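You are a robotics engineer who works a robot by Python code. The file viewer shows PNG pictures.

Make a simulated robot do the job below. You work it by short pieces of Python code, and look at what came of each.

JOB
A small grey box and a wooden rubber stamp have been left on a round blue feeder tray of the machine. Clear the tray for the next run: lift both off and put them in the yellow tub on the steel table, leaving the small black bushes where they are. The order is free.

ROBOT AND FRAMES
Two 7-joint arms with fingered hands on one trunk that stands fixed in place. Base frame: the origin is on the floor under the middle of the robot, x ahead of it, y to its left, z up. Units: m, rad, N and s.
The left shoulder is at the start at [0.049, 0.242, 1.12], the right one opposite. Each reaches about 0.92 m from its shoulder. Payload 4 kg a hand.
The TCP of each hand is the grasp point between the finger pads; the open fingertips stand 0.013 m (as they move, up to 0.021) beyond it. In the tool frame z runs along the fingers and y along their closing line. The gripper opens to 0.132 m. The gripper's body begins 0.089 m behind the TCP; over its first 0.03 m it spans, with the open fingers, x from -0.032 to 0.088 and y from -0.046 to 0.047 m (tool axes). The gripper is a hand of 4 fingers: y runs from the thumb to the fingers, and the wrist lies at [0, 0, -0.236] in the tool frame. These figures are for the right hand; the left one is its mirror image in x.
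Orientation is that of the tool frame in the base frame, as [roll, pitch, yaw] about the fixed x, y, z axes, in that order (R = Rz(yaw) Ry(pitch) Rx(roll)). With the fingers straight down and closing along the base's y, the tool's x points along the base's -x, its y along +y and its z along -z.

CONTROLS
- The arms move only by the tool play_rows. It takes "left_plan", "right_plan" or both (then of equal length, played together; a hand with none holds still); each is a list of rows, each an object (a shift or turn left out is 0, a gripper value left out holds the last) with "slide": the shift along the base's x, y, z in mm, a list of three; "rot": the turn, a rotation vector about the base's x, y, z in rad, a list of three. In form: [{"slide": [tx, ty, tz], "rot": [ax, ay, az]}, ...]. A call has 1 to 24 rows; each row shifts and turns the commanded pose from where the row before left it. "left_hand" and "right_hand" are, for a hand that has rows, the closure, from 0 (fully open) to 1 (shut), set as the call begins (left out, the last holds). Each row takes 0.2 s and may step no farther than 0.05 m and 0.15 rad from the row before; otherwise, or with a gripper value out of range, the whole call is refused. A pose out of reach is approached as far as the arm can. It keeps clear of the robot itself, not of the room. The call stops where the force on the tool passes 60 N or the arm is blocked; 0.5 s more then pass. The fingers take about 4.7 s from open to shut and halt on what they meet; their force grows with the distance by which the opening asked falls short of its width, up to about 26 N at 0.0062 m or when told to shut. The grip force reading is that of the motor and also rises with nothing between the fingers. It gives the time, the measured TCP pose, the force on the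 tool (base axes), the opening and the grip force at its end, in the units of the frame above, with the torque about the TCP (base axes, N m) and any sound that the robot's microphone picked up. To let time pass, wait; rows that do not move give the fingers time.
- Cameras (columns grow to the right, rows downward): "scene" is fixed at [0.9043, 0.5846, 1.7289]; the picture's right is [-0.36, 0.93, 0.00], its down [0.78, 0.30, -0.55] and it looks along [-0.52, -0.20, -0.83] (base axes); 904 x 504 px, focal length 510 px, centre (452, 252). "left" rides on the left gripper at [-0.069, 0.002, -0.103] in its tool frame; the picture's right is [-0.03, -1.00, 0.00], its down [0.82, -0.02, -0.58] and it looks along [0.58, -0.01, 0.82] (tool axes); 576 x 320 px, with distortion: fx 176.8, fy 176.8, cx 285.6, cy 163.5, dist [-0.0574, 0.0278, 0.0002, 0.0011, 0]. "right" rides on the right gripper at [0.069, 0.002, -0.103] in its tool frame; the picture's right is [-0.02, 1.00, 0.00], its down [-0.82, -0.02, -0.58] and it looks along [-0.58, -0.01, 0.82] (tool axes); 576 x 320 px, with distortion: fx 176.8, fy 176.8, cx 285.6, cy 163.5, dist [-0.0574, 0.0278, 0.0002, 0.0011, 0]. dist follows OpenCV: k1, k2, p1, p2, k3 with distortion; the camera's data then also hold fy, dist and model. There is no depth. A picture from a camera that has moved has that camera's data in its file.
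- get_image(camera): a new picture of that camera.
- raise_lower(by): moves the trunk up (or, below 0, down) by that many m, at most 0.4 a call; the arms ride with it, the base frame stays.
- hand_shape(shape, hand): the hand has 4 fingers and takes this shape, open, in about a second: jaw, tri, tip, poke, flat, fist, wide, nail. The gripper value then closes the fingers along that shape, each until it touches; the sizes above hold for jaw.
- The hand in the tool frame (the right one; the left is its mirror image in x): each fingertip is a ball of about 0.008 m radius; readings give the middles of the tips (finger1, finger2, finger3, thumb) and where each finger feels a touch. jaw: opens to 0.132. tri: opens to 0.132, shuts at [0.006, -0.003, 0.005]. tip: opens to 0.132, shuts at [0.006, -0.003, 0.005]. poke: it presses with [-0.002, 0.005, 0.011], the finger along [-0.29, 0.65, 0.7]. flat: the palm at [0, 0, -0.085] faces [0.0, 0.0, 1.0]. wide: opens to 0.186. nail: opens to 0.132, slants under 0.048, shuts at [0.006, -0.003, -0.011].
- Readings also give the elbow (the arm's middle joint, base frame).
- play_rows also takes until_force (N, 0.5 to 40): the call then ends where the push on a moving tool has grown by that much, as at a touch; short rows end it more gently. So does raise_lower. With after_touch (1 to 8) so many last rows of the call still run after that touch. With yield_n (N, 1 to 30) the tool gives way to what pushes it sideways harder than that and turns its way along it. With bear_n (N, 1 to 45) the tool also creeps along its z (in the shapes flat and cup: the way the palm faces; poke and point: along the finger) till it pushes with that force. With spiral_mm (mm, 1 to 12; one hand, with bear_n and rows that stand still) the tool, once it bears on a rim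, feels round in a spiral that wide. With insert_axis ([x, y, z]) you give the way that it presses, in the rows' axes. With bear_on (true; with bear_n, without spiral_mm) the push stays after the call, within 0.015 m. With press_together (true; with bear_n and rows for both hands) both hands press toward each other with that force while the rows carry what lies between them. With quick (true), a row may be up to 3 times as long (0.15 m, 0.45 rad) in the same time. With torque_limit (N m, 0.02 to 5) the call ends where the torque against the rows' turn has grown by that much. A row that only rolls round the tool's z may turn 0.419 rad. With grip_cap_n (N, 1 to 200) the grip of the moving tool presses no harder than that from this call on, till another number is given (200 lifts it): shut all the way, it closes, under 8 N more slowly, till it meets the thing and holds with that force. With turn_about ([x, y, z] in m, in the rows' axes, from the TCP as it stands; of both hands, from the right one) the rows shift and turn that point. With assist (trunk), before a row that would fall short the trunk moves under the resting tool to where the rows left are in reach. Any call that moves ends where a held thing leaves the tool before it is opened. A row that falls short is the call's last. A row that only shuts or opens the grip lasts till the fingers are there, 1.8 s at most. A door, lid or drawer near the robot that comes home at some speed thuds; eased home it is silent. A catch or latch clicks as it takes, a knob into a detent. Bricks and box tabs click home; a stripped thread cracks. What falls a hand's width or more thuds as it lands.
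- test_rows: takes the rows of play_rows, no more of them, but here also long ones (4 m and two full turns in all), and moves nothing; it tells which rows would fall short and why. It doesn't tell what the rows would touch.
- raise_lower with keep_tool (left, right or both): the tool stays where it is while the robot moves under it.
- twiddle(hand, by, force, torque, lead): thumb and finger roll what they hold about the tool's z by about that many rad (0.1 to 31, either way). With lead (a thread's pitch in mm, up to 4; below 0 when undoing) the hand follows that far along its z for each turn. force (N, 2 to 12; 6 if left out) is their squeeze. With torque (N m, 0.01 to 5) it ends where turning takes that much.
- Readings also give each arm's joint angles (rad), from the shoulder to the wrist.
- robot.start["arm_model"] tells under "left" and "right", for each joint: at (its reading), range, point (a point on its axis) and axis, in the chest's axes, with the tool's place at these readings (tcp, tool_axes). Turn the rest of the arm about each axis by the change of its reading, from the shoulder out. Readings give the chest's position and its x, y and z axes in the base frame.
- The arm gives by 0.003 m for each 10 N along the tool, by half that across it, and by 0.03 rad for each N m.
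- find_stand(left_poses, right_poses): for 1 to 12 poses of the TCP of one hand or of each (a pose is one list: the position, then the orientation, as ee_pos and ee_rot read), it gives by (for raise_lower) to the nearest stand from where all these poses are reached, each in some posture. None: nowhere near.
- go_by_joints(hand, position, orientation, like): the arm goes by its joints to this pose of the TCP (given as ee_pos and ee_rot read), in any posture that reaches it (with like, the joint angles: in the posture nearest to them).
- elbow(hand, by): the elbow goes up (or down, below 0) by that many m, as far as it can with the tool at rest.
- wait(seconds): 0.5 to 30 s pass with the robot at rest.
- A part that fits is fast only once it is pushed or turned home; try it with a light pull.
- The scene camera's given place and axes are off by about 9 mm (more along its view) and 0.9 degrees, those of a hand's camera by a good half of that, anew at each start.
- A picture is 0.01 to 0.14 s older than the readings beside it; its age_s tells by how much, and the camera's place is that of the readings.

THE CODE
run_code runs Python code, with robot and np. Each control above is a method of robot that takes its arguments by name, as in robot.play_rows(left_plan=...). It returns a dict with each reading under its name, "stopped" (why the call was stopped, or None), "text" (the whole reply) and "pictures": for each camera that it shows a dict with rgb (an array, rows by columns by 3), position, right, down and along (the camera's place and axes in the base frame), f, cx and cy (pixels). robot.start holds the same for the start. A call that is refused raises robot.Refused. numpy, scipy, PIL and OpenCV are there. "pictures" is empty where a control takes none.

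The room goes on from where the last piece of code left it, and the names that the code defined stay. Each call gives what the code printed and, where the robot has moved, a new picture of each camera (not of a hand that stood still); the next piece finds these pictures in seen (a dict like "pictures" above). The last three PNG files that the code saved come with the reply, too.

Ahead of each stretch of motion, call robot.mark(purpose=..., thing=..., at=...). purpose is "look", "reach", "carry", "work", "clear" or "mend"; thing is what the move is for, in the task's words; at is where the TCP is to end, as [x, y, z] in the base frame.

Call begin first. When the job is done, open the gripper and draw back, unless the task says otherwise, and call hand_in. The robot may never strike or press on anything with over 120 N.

Request:
begin()

```text
The code runs in /workdir/runs/start0.
time_s: 0.0
left_ee_pos: [0.3167, 0.4415, 1.2453]
left_ee_rot: [3.142, 0.001, 3.141]
left_ft_force: [-0.3, 0.2, 0.6]
left_ft_torque: [0.03, -0.01, -0.03]
left_width: 0.132
left_gripper_force: 0.1
left_shape: jaw
left_fingertips: [[-0.0181, 0.0744, 0.0045], [0.0182, 0.0741, 0.0053], [0.0179, -0.0744, 0.0052], [-0.0179, -0.0738, 0.0042]]
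left_joint angles: [0.328, 2.218, 0.335, 1.71, -0.801, 1.951, -1.234]
left_elbow: [0.0322, 0.5174, 1.341]
right_ee_pos: [0.4647, 0.0773, 1.2977]
right_ee_rot: [3.141, 0.001, 3.14]
right_ft_force: [0.6, 0.2, 0.2]
right_ft_torque: [-0.01, -0.03, 0.0]
right_width: 0.1318
right_gripper_force: 0.1
right_shape: jaw
right_fingertips: [[0.0171, 0.0742, 0.0048], [-0.0176, 0.0739, 0.0045], [-0.0183, -0.0739, 0.0052], [0.0175, -0.0737, 0.0053]]
right_joint angles: [2.56, -0.229, -1.861, 0.59, 2.468, -2.012, -0.67]
right_elbow: [0.2733, -0.1321, 1.374]
trunk travel left (down, up): [-0.347, 0.408]
chest position: [0.0306, -0.0001, 1.1207]
chest axes: [[0.9936, -0.0002, -0.1127], [0.0002, 1.0, -0.0001], [0.1127, 0.0, 0.9936]]
at 0 s; pictures: scene, right, left
```

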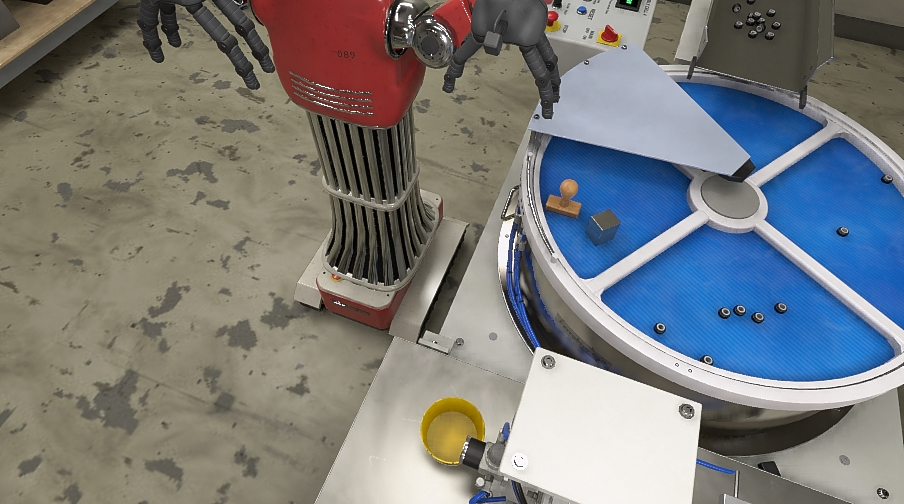

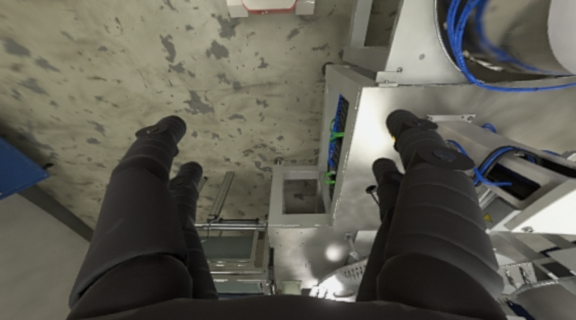

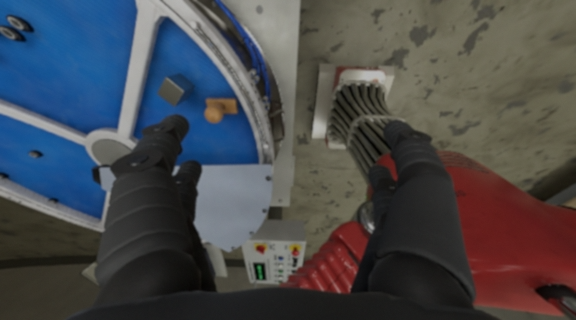

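```python
from PIL import Image
import cv2
S=robot.start
print(S.keys())
for k,p in S['pictures'].items():
    print(k,{a:b for a,b in p.items() if a!='rgb'})
print(S['arm_model'])
def crop(p,x0,y0,x1,y1,s,name):
    im=Image.fromarray(np.asarray(p['rgb']).astype(np.uint8)).crop((x0,y0,x1,y1)).resize(((x1-x0)*s,(y1-y0)*s),Image.BICUBIC)
    im.save(name)
P0=S['pictures']
crop(P0['scene'],520,160,640,260,8,'a.png')
crop(P0['left'],140,55,260,145,8,'b.png')
crop(P0['scene'],380,330,580,504,5,'c.png')
```

```text
dict_keys(['stopped', 'text', 'time_s', 'left_ee_pos', 'left_ee_rot', 'left_ft_force', 'left_ft_torque', 'left_width', 'left_gripper_force', 'left_shape', 'left_fingertips', 'left_joint angles', 'left_elbow', 'right_ee_pos', 'right_ee_rot', 'right_ft_force', 'right_ft_torque', 'right_width', 'right_gripper_force', 'right_shape', 'right_fingertips', 'right_joint angles', 'right_elbow', 'trunk travel left (down, up)', 'chest position', 'chest axes', 'pictures', 'arm_model'])
scene {'position': array([0.9043, 0.5846, 1.7289]), 'right': array([-0.3587,  0.9335,  0.    ]), 'down': array([ 0.7772,  0.2986, -0.5538]), 'along': array([-0.517 , -0.1986, -0.8326]), 'f': 509.7, 'cx': 452.0, 'cy': 252.0, 'age_s': 0.097}
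right {'position': array([0.3963, 0.0784, 1.4011]), 'right': array([ 2.560e-02,  9.996e-01, -1.000e-04]), 'down': array([ 0.817 , -0.0209,  0.5763]), 'along': array([ 0.5761, -0.0149, -0.8172]), 'f': 176.8, 'cx': 285.6, 'cy': 163.5, 'fy': 176.8, 'dist': array([-0.0574,  0.0278,  0.0002,  0.0011,  0.    ]), 'model': 'radial', 'age_s': 0.037}
left {'position': array([0.3841, 0.4431, 1.3491]), 'right': array([ 2.500e-02, -9.997e-01, -1.000e-04]), 'down': array([-0.8165, -0.0205,  0.5769]), 'along': array([-0.5767, -0.0143, -0.8168]), 'f': 176.8, 'cx': 285.6, 'cy': 163.5, 'fy': 176.8, 'dist': array([-0.0574,  0.0278,  0.0002,  0.0011,  0.    ]), 'model': 'radial', 'age_s': 0.015}
{'left': {'at': [0.32899, 2.21779, 0.33563, 1.7106, -0.80058, 1.95128, -1.23447], 'range': [[-1.15192, 2.96706], [-0.40143, 2.56563], [-2.56563, 2.56563], [0.03491, 2.51327], [-2.86234, 2.86234], [-2.00713, 2.00713], [-3.00197, 3.00197]], 'point': [[0.0191, 0.1703, 0.0014], [0.0191, 0.2423, 0.0015], [-0.0016, 0.3269, 0.062], [-0.025, 0.5183, 0.2202], [0.059, 0.5096, 0.2891], [0.2427, 0.4413, 0.3932], [0.249, 0.4414, 0.3386]], 'axis': [[0.0, -1.0, -0.0001], [0.9462, 0.0, 0.3237], [0.1951, -0.7978, -0.5704], [0.5555, 0.5692, -0.6061], [-0.8276, 0.3079, -0.4693], [0.329, 0.9435, 0.0389], [-0.115, -0.0008, 0.9934]], 'slides': [False, False, False, False, False, False, False], 'tcp': [0.2698, 0.4415, 0.1585], 'tool_axes': [[-0.9934, 0.0013, -0.115], [0.0012, 1.0, 0.001], [0.115, 0.0008, -0.9934]]}, 'right': {'at': [2.56022, -0.22794, -1.85965, 0.59062, 2.46807, -2.01167, -0.67056], 'range': [[-1.15192, 2.96706], [-0.40143, 2.56563], [-2.56563, 2.56563], [0.03491, 2.51327], [-2.86234, 2.86234], [-2.00713, 2.00713], [-3.00197, 3.00197]], 'point': [[0.0191, -0.1705, 0.0014], [0.0191, -0.2425, 0.0014], [0.0758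, -0.2185, 0.0878], [0.2118, -0.1338, 0.279], [0.2712, -0.0799, 0.3527], [0.3845, 0.0771, 0.4611], [0.3907, 0.0772, 0.4065]], 'axis': [[0.0, -1.0, -0.0001], [0.836, 0.0, -0.5487], [0.5345, 0.2259, 0.8144], [-0.8367, 0.2775, 0.4721], [0.5104, 0.7076, 0.4887], [0.7778, -0.6222, 0.0886], [0.1139, 0.0009, -0.9935]], 'slides': [False, False, False, False, False, False, False], 'tcp': [0.4114, 0.0774, 0.2263], 'tool_axes': [[-0.9935, 0.0009, -0.1139], [0.0008, 1.0, 0.001], [0.1139, 0.0009, -0.9935]]}}
at 0 s; pictures: a.png, b.png, c.png
```

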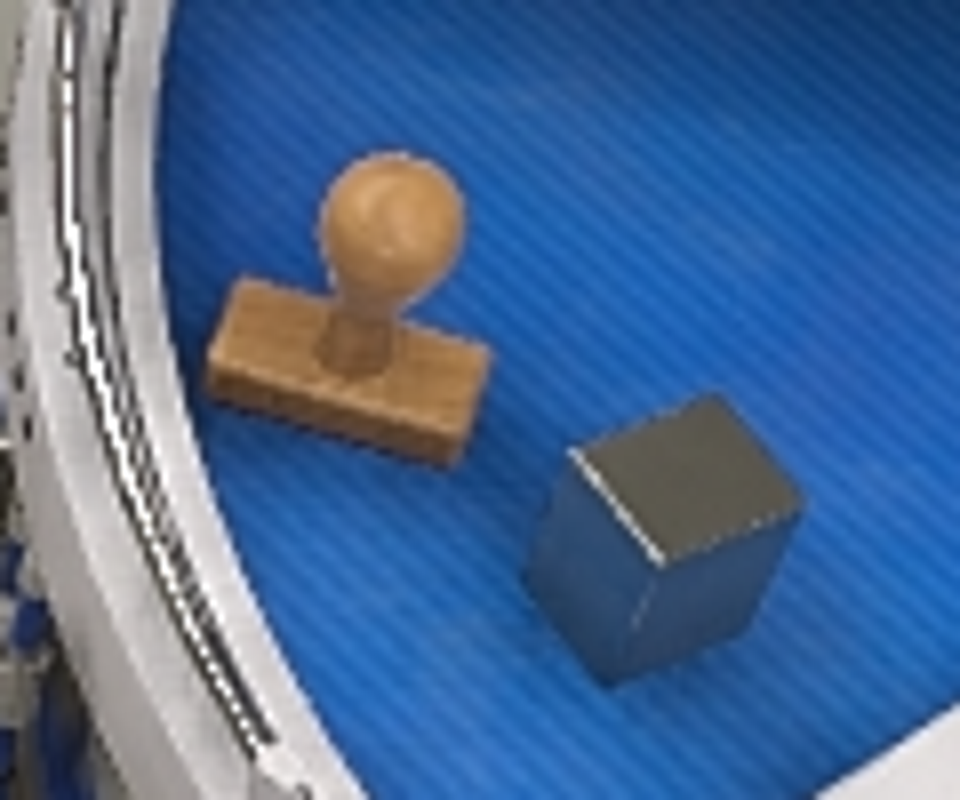

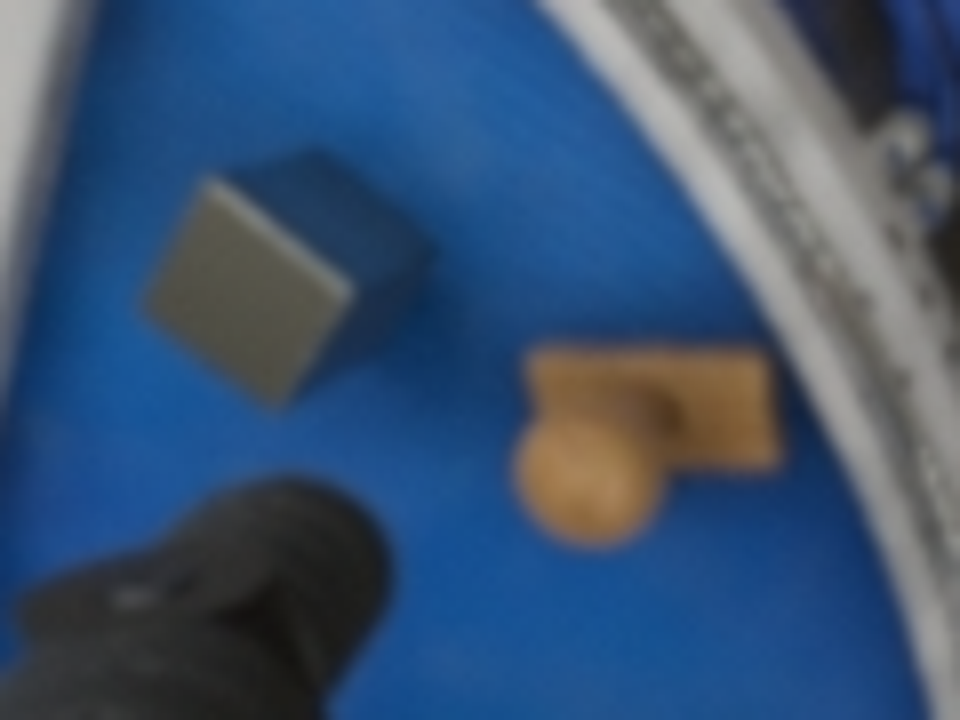

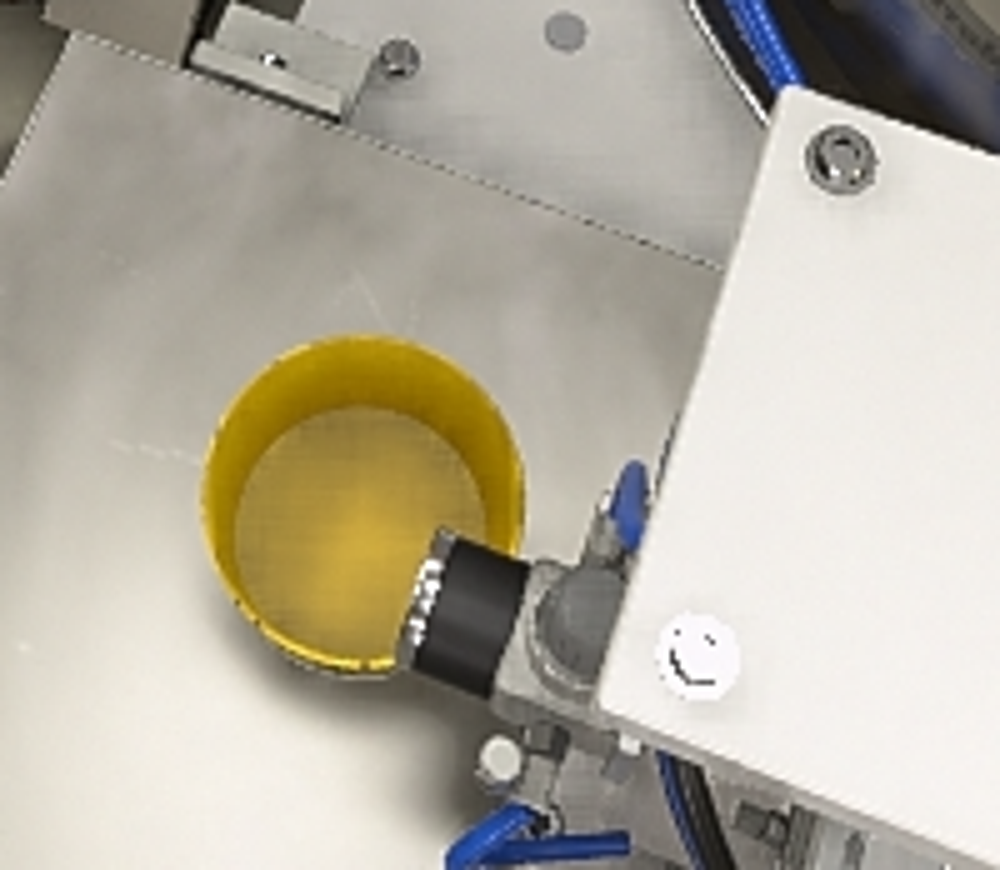

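```python
def ray(p,u,v):
    if 'dist' in p:
        K=np.array([[p['f'],0,p['cx']],[0,p.get('fy',p['f']),p['cy']],[0,0,1]])
        x,y=cv2.undistortPoints(np.array([[[u,v]]],float),K,np.array(p['dist']))[0,0]
    else:
        x,y=(u-p['cx'])/p['f'],(v-p['cy'])/p['f']
    d=np.array(p['along'])+x*np.array(p['right'])+y*np.array(p['down'])
    return np.array(p['position']),d/np.linalg.norm(d)
def tri(*obs):
    A=np.zeros((3,3));b=np.zeros(3);rs=[ray(*o) for o in obs]
    for o,d in rs:
        M=np.eye(3)-np.outer(d,d);A+=M;b+=M@o
    X=np.linalg.solve(A,b)
    return X.round(4),[round(float(np.linalg.norm(np.cross(X-o,d))),4) for o,d in rs]
def onz(p,u,v,z):
    o,d=ray(p,u,v);return (o+d*(z-o[2])/d[2]).round(4)
def proj(p,X):
    r=np.array(X)-p['position'];c=np.array([r@p['right'],r@p['down'],r@p['along']])
    K=np.array([[p['f'],0,p['cx']],[0,p.get('fy',p['f']),p['cy']],[0,0,1]])
    return cv2.projectPoints(c[None],np.zeros(3),np.zeros(3),K,np.array(p.get('dist',np.zeros(5))))[0].ravel()
sc=lambda x,y:(P0['scene'],520+x/8-.5,160+y/8-.5)
lf=lambda x,y:(P0['left'],140+x/8-.5,55+y/8-.5)
print('knob',tri(sc(393,225),lf(590,475)))
for a,b in [((572,450),(352,292)),((715,393),(278,408)),((805,505),(140,305)),((660,562),(212,178)),((610,688),(315,145)),((522,580),(437,255))]:
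    print('box',tri(sc(*a),lf(*b)))
for a,b in [((207,358),(768,350)),((465,432),(530,350)),((243,278),(778,468))]:
    print('stamp',tri(sc(*a),lf(*b)))
print('hub',tri((P0['scene'],730,197),(P0['left'],112,150)))
crop(P0['right'],288,0,576,320,4,'a.png')
crop(P0['left'],0,0,320,320,4,'b.png')
crop(P0['scene'],452,0,904,504,3,'c.png')
```

```text
knob (array([0.2765, 0.5663, 1.0455]), [0.003, 0.003])
box (array([0.3112, 0.6171, 1.03  ]), [0.0028, 0.0028])
box (array([0.2854, 0.6423, 1.0306]), [0.0021, 0.0021])
box (array([0.3073, 0.6666, 1.0289]), [0.0023, 0.0023])
box (array([0.3333, 0.641 , 1.0288]), [0.0025, 0.0025])
box (array([0.3335, 0.642 , 0.9825]), [0.0032, 0.0032])
box (array([0.31  , 0.6181, 0.9821]), [0.0045, 0.0045])
stamp (array([0.2919, 0.535 , 1.002 ]), [0.0027, 0.0027])
stamp (array([0.2905, 0.5943, 1.0003]), [0.002, 0.002])
stamp (array([0.2621, 0.5366, 0.9986]), [0.0034, 0.0034])
hub (array([0.169 , 0.8412, 1.0104]), [0.0038, 0.0038])
at 0 s; pictures: a.png, b.png, c.png
```

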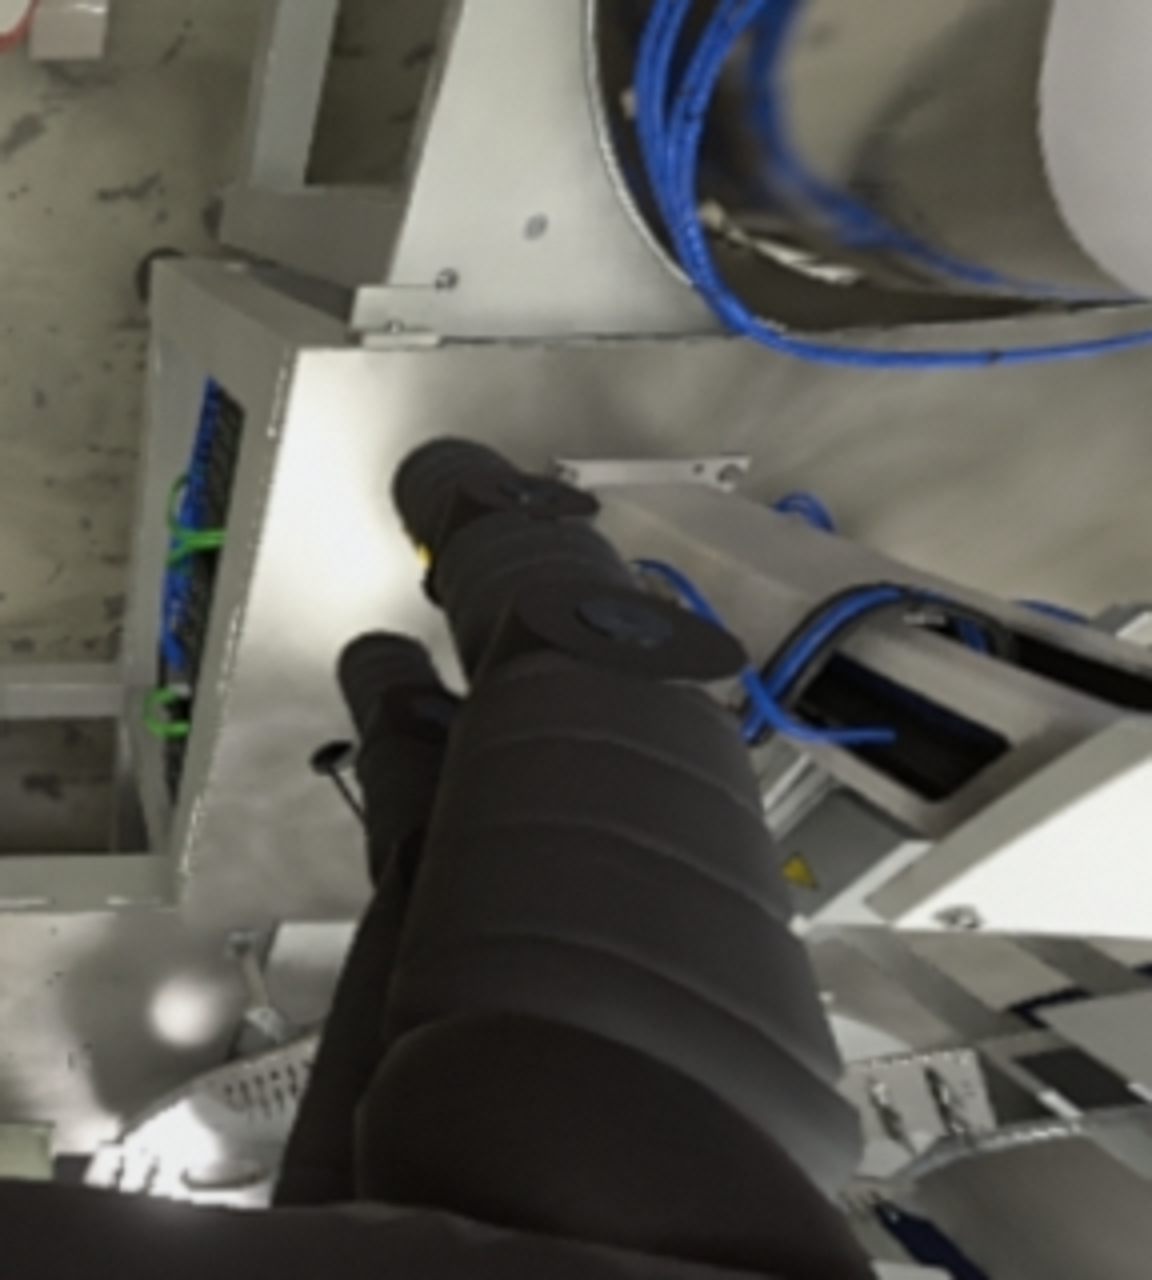

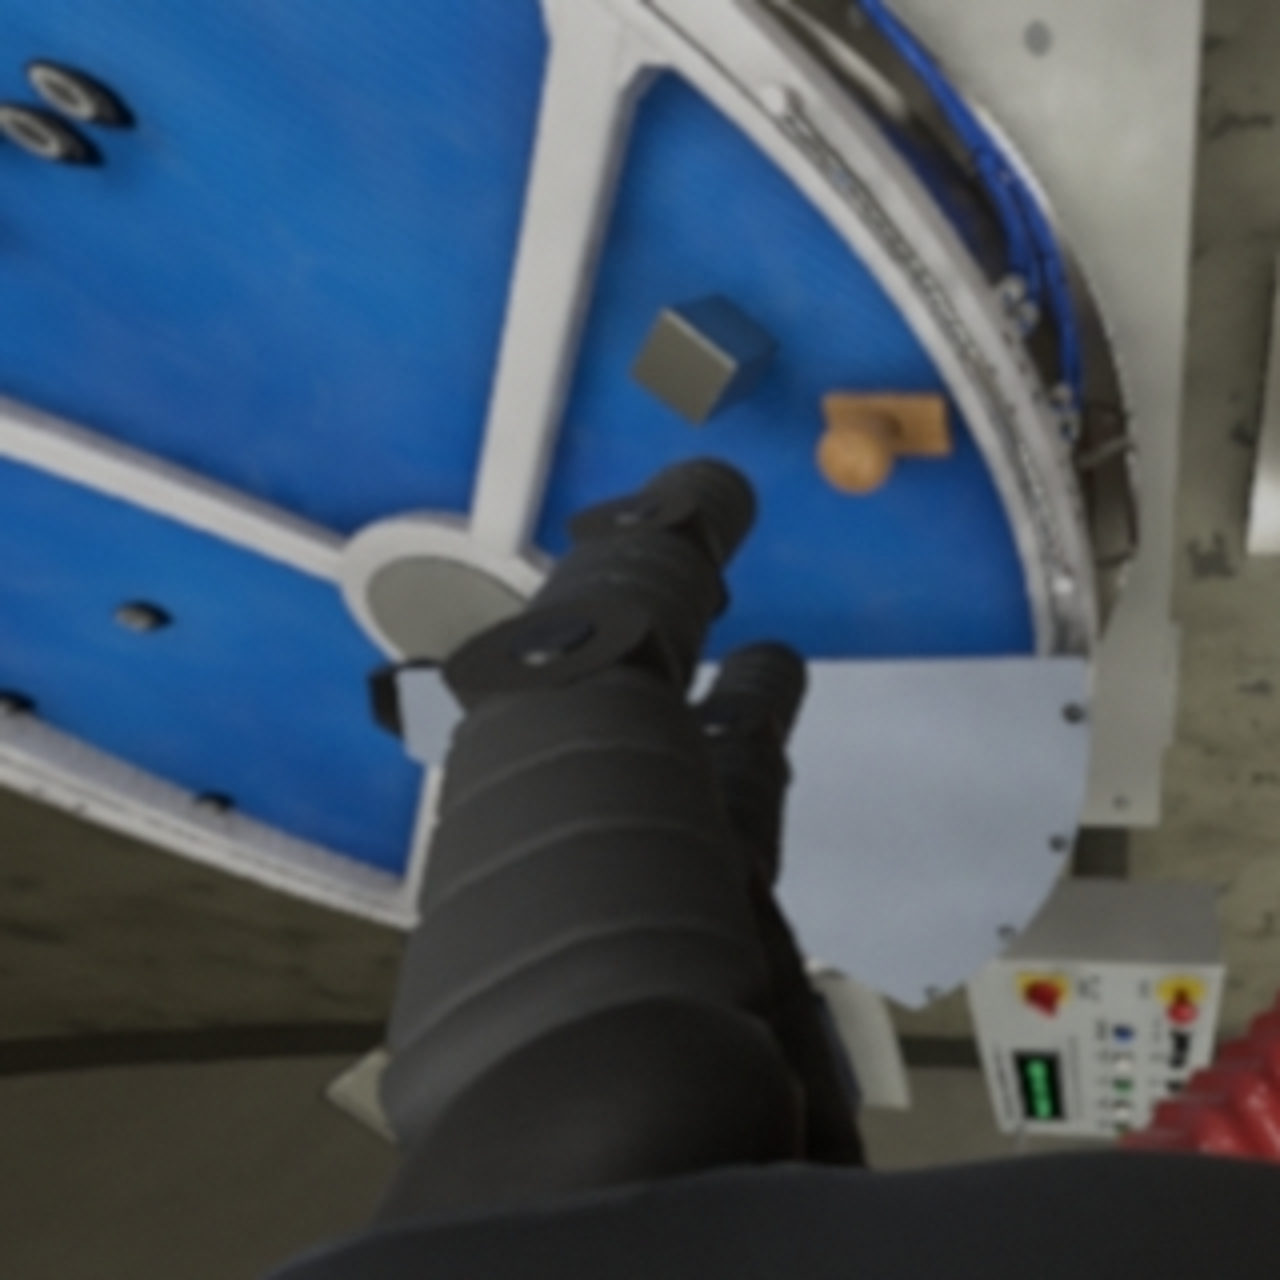

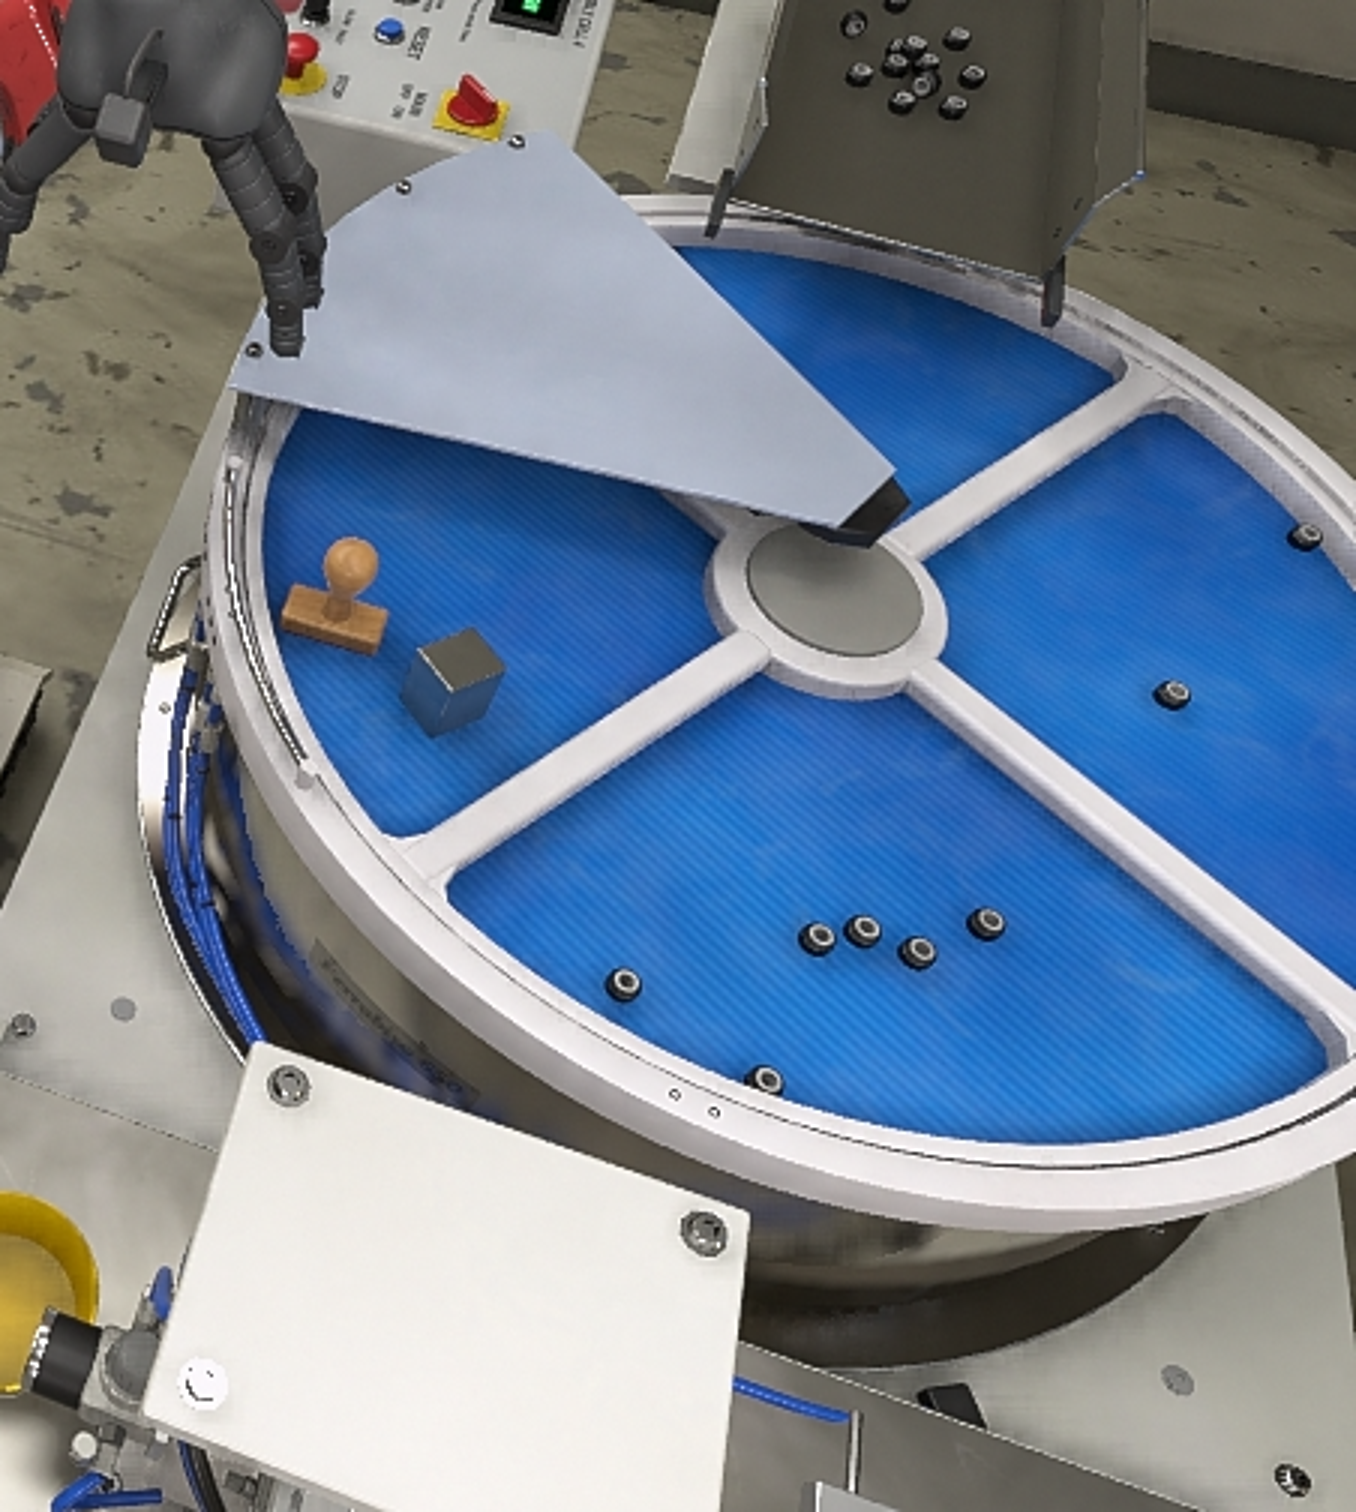

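```python
s5=lambda x,y:(P0['scene'],380+x/5-.5,330+y/5-.5)
r4=lambda x,y:(P0['right'],288+x/4-.5,y/4-.5)
l4=lambda x,y:(P0['left'],x/4-.5,y/4-.5)
s3=lambda x,y:(P0['scene'],452+x/3-.5,y/3-.5)
print('corner',tri(s5(72,35),r4(300,350)))
print('bolt',tri(s5(398,58),r4(447,279)))
print('dot',tri(s5(565,32),r4(536,227),l4(1038,38)))
print('wbolt a',tri(s5(840,160),r4(958,917)))
print('wbolt b',tri(s5(697,657),r4(958,917)))
print('wcorner b',tri(s5(597,705),r4(890,925)))
print('cover',tri(s3(230,385),l4(1090,657)),tri(s3(253,350),l4(1073,712)),tri(s3(838,528),l4(395,670)))
for z in (0.72,0.74,0.76,0.8,0.82):
    print(z,[onz(*s5(*q),z) for q in [(362,335),(362,672),(203,500),(524,500)]],[onz(*s5(*q),z) for q in [(360,407),(234,535),(486,535)]])
crop(P0['right'],380,100,576,280,6,'a.png')
crop(P0['scene'],400,380,560,504,8,'b.png')
```

```text
corner (array([0.5372, 0.3269, 0.7735]), [0.0103, 0.0103])
bolt (array([0.4878, 0.4493, 0.7476]), [0.01, 0.01])
dot (array([0.4523, 0.5116, 0.7463]), [0.0102, 0.0092, 0.0039])
wbolt a (array([0.7004, 0.5844, 1.1949]), [0.0356, 0.0356])
wbolt b (array([0.7671, 0.6132, 1.1571]), [0.0058, 0.0058])
wcorner b (array([0.7832, 0.5964, 1.1531]), [0.0056, 0.0056])
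cover (array([0.1921, 0.4626, 1.0767]), [0.0019, 0.0019]) (array([0.1708, 0.4698, 1.0902]), [0.0028, 0.0028]) (array([0.1672, 0.822 , 1.0653]), [0.0016, 0.0016])
0.72 [array([0.6019, 0.4682, 0.72  ]), array([0.7203, 0.5137, 0.72  ]), array([0.684, 0.434, 0.72 ]), array([0.6396, 0.5497, 0.72  ])] [array([0.6289, 0.4778, 0.72  ]), array([0.6918, 0.4502, 0.72  ]), array([0.6572, 0.5404, 0.72  ])]
0.74 [array([0.6079, 0.4706, 0.74  ]), array([0.724 , 0.5151, 0.74  ]), array([0.6884, 0.437 , 0.74  ]), array([0.6448, 0.5504, 0.74  ])] [array([0.6344, 0.4799, 0.74  ]), array([0.696 , 0.4529, 0.74  ]), array([0.6621, 0.5413, 0.74  ])]
0.76 [array([0.6139, 0.4729, 0.76  ]), array([0.7276, 0.5166, 0.76  ]), array([0.6928, 0.44  , 0.76  ]), array([0.6501, 0.5511, 0.76  ])] [array([0.6399, 0.482 , 0.76  ]), array([0.7002, 0.4556, 0.76  ]), array([0.667 , 0.5421, 0.76  ])]
0.8 [array([0.6259, 0.4775, 0.8   ]), array([0.7349, 0.5194, 0.8   ]), array([0.7015, 0.446 , 0.8   ]), array([0.6606, 0.5525, 0.8   ])] [array([0.6508, 0.4863, 0.8   ]), array([0.7087, 0.4609, 0.8   ]), array([0.6768, 0.5439, 0.8   ])]
0.82 [array([0.6319, 0.4798, 0.82  ]), array([0.7386, 0.5208, 0.82  ]), array([0.7059, 0.449 , 0.82  ]), array([0.6658, 0.5532, 0.82  ])] [array([0.6562, 0.4884, 0.82  ]), array([0.7129, 0.4636, 0.82  ]), array([0.6817, 0.5448, 0.82  ])]
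at 0 s; pictures: a.png, b.png
```

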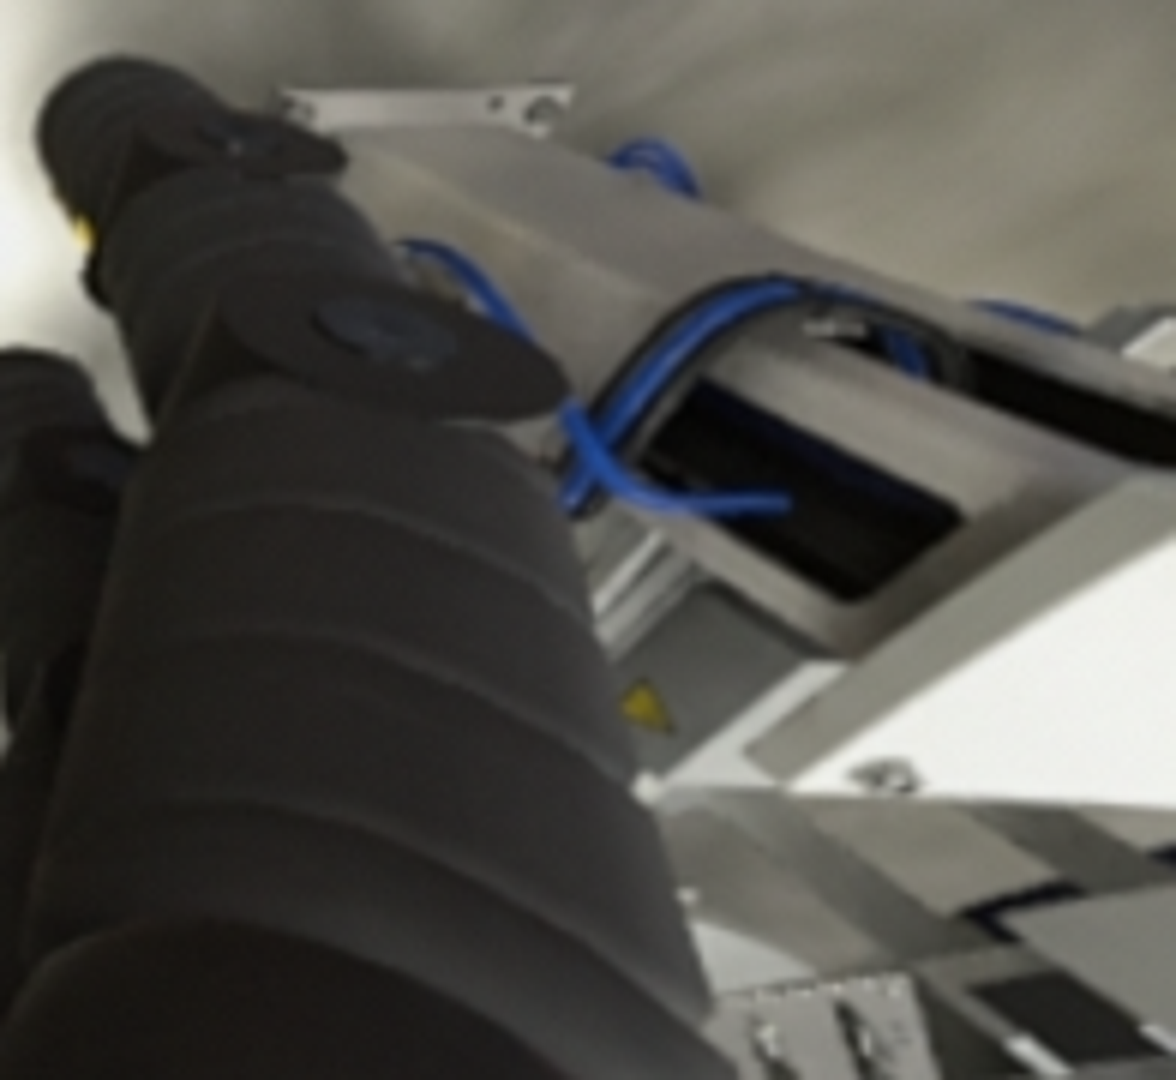

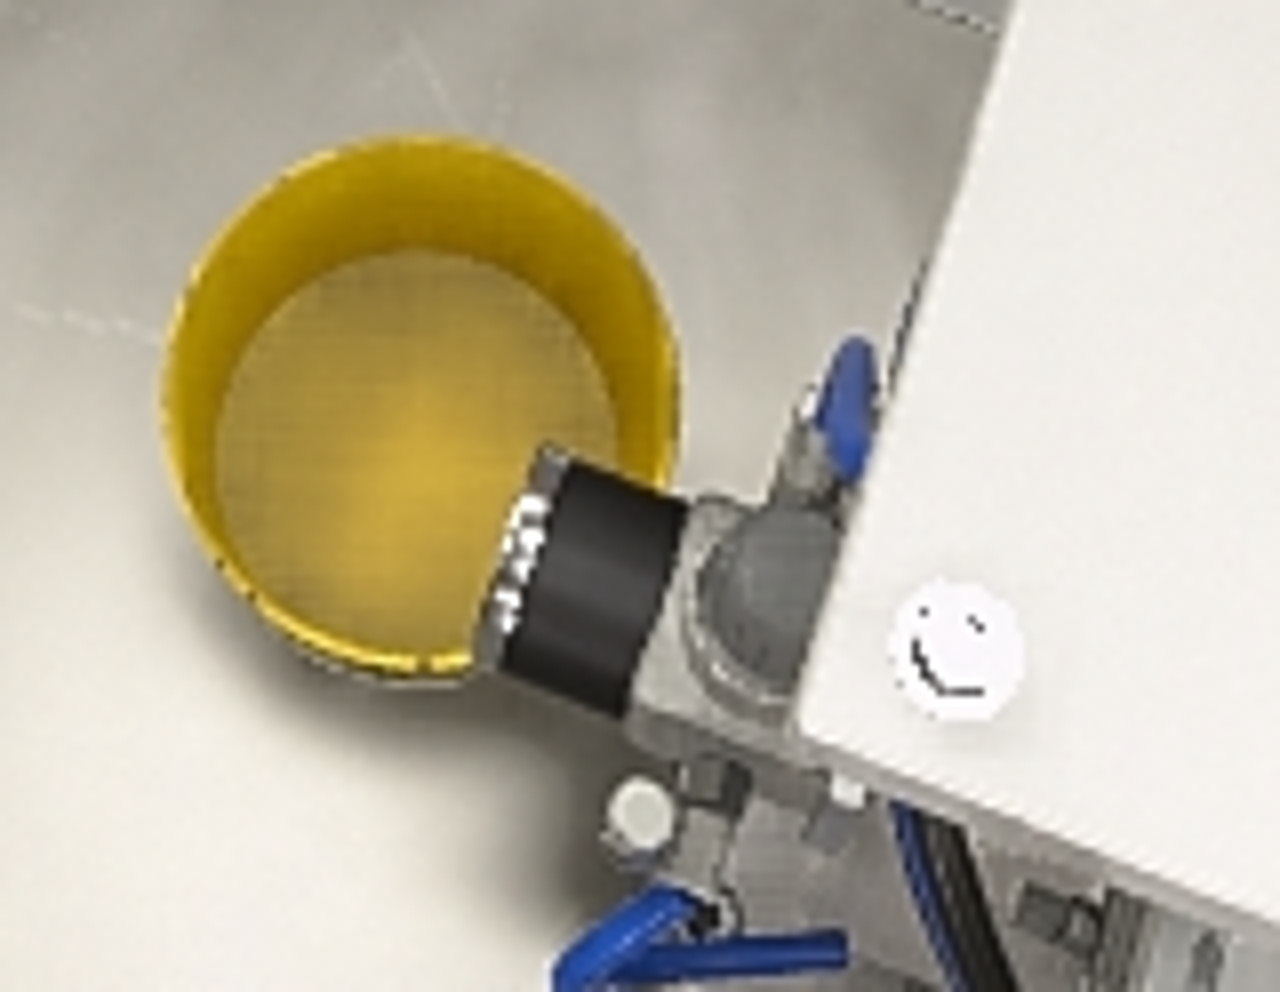

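```python
from scipy.spatial.transform import Rotation as Ro, Slerp
Rdown=Ro.from_matrix(np.diag([-1,1,-1.]))
def ori(yaw,tilt,side=0):
    # tilt>0: fingers lean toward the camera side (forward); side>0: fingers lean toward tool +y
    return Ro.from_euler('z',yaw,degrees=True)*Ro.from_euler('x',side,degrees=True)*Ro.from_euler('y',-tilt,degrees=True)*Rdown
def longrows(p,R,wps):
    rows=[]
    for q,Q in wps:
        rows.append({'slide':((np.array(q)-p)*1000).tolist(),'rot':(Q*R.inv()).as_rotvec().tolist()});p=np.array(q);R=Q
    return rows
p0=np.array(S['left_ee_pos']);R0=Ro.from_euler('xyz',S['left_ee_rot'])
for yg,t,yp in [(-42.5,0,-42.5),(-42.5,15,0),(45,15,15),(45,20,20),(45,25,20)]:
    w=[([.309,.642,1.12],ori(yg,t)),([.309,.642,1.02],ori(yg,t)),([.309,.642,1.13],ori(yg,t)),([.58,.48,1.1],ori(yp,t)),([.66,.48,.92],ori(yp,t)),([.685,.5,.8],ori(yp,t))]
    r=robot.test_rows(left_plan=longrows(p0,R0,w));print(yg,t,yp,r['text'],'\n')
print(r.keys())
for z in (.88,.92,.96,1.0):
    print(z,[onz(P0['scene'],400+x/8,380+y/8,z) for x,y in [(545,440),(475,660),(690,500),(855,340)]])
print([onz(P0['scene'],u,v,1.155) for u,v in [(536,347),(499,471),(701,404)]])
```

```text
-42.5 0 -42.5 left hand would fall short: row 6 (row 6: joint 1, 2 at its end (1 is at the shoulder); short by 0.089 m and 0.0 rad; the last pose is in reach with the trunk moved by -0.05 m; with assist the robot looks for a place from which the rows are in reach)
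left fingertips at the last pose, as now bent (base frame): [[0.747, 0.542, 0.797], [0.721, 0.567, 0.797], [0.621, 0.458, 0.797], [0.647, 0.433, 0.797]] 

-42.5 15 0 every row is in reach
left fingertips at the last pose, as now bent (base frame): [[0.703, 0.574, 0.802], [0.668, 0.574, 0.792], [0.668, 0.426, 0.792], [0.703, 0.426, 0.801]] 

45 15 15 every row is in reach
left fingertips at the last pose, as now bent (base frame): [[0.683, 0.576, 0.802], [0.65, 0.567, 0.792], [0.688, 0.424, 0.792], [0.721, 0.433, 0.801]] 

45 20 20 every row is in reach
left fingertips at the last pose, as now bent (base frame): [[0.676, 0.576, 0.803], [0.645, 0.564, 0.791], [0.695, 0.425, 0.791], [0.727, 0.437, 0.803]] 

45 25 20 every row is in reach
left fingertips at the last pose, as now bent (base frame): [[0.676, 0.576, 0.805], [0.646, 0.565, 0.79], [0.696, 0.426, 0.789], [0.727, 0.437, 0.805]] 

dict_keys(['stopped', 'text', 'every row is in reach', 'left fingertips at the last pose, as now bent (base frame)', 'pictures'])
0.88 [array([0.6991, 0.5337, 0.88  ]), array([0.7434, 0.5352, 0.88  ]), array([0.6996, 0.5648, 0.88  ]), array([0.6577, 0.5861, 0.88  ])]
0.92 [array([0.7088, 0.5361, 0.92  ]), array([0.7509, 0.5375, 0.92  ]), array([0.7093, 0.5657, 0.92  ]), array([0.6694, 0.586 , 0.92  ])]
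0.96 [array([0.7185, 0.5385, 0.96  ]), array([0.7585, 0.5398, 0.96  ]), array([0.7189, 0.5666, 0.96  ]), array([0.681 , 0.5859, 0.96  ])]
1.0 [array([0.7281, 0.5409, 1.    ]), array([0.7661, 0.5422, 1.    ]), array([0.7286, 0.5676, 1.    ]), array([0.6926, 0.5859, 1.    ])]
[array([0.6398, 0.5913, 1.155 ]), array([0.7884, 0.5931, 1.155 ]), array([0.6394, 0.7839, 1.155 ])]
at 0 s; pictures: scene
```

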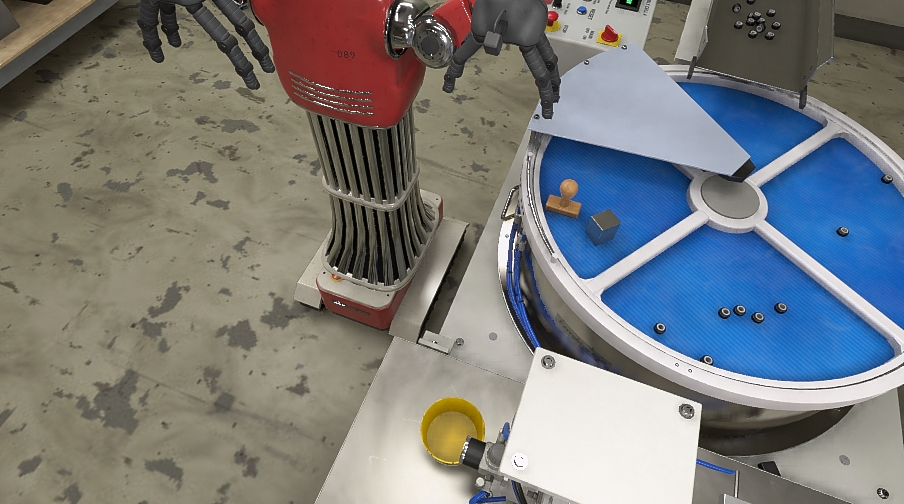

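```python
from scipy.interpolate import PchipInterpolator
last=S
def cur():
    return np.array(last['left_ee_pos']),Ro.from_euler('xyz',last['left_ee_rot'])
def mkrows(wps,n,start=None,ease=True):
    p,R=start or cur()
    ps=np.array([p]+[np.array(w[0],float) for w in wps]);Rs=Ro.concatenate([R]+[w[1] for w in wps])
    d=np.linalg.norm(np.diff(ps,axis=0),axis=1)+1e-6
    s=np.r_[0,np.cumsum(d)]/d.sum(); s[-1]=1
    f=PchipInterpolator(s,ps);g=Slerp(s,Rs)
    t=(np.arange(n)+.5)/n
    v=np.minimum(1,np.minimum(t,1-t)/.25) if ease else np.ones(n)
    u=np.clip(np.r_[0,np.cumsum(v)]/v.sum(),0,1)
    P=f(u);Q=g(u)
    rows=[{'slide':((P[i+1]-P[i])*1000).tolist(),'rot':(Q[i+1]*Q[i].inv()).as_rotvec().tolist()} for i in range(n)]
    assert max(np.linalg.norm(r['slide']) for r in rows)<50 and max(np.linalg.norm(r['rot']) for r in rows)<.15
    return rows
def show(r):
    print('\n'.join(l for l in r['text'].split('\n') if not l.startswith('right_')));print('stopped',r['stopped'])
def go(wps,n,ease=True,**kw):
    global last
    last=robot.play_rows(left_plan=mkrows(wps,n,ease=ease),**kw);show(last);return last
Rb=ori(45,15)
gb=np.array([.309,.642,1.017])
pre=gb-0.065*Rb.apply([0,0,1])
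robot.mark(purpose='reach',thing='small grey box',at=gb.tolist())
go([(pre+[0,-.025,.06],ori(40,13)),(pre,Rb)],12,left_hand=0.48)
```

```text
time_s: 3.5
left_ee_pos: [0.2971, 0.6295, 1.0814]
left_ee_rot: [-3.139, 0.266, -2.357]
left_ft_force: [-0.5, 1.0, 0.5]
left_ft_torque: [0.02, 0.01, -0.03]
left_width: 0.0684
left_gripper_force: 0.0
left_shape: jaw
left_fingertips: [[-0.0177, 0.0422, 0.0052], [0.0185, 0.0422, 0.0053], [0.0181, -0.0422, 0.0057], [-0.0177, -0.0416, 0.0061]]
left_joint angles: [0.89, 2.21, -0.644, 1.915, -1.251, 1.431, -0.843]
left_elbow: [-0.0717, 0.5337, 1.2751]
left joints allow a turn about the tool's z of: [2.094, -4.014]
trunk travel left (down, up): [-0.347, 0.408]
chest position: [0.0306, -0.0001, 1.1202]
chest axes: [[0.9936, -0.0002, -0.1131], [0.0002, 1.0, -0.0001], [0.1131, 0.0001, 0.9936]]
stopped None
at 4 s; pictures: scene, left
```

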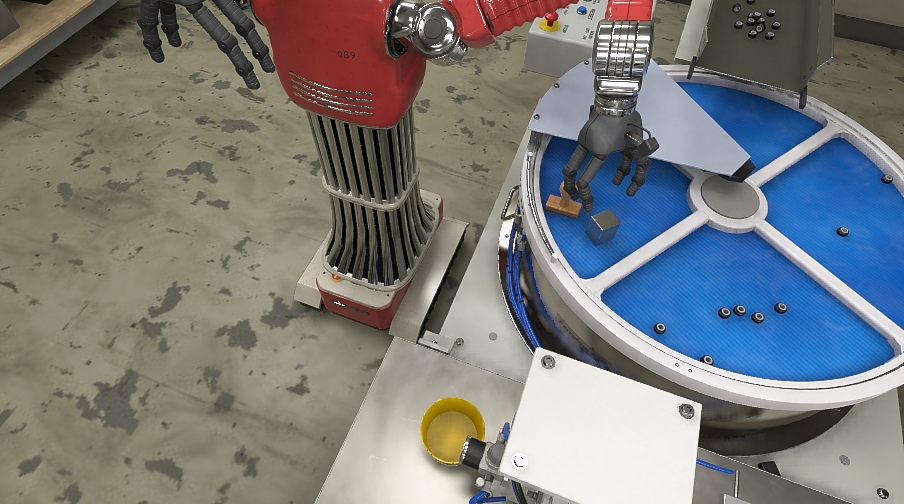

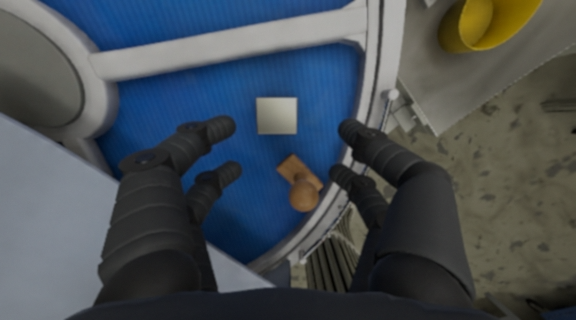

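```python
P1=dict(seen)
p,R=cur()
tips=p+R.apply(np.array(last['left_fingertips']))
print([proj(P1['left'],t).round(1) for t in tips]);print([proj(P1['scene'],t).round(1) for t in tips])
crop(P1['left'],200,80,380,230,7,'a.png')
crop(P1['left'],380,0,576,150,6,'b.png')
crop(P1['scene'],540,100,680,260,7,'c.png')
```

```text
[array([226. , 129.6]), array([233.5, 172.1]), array([340.1, 173.8]), array([349.8, 132.4])]
[array([636.5, 191.7]), array([622.8, 181.1]), array([580.5, 196.8]), array([593.4, 208.2])]
at 4 s; pictures: a.png, b.png, c.png
```

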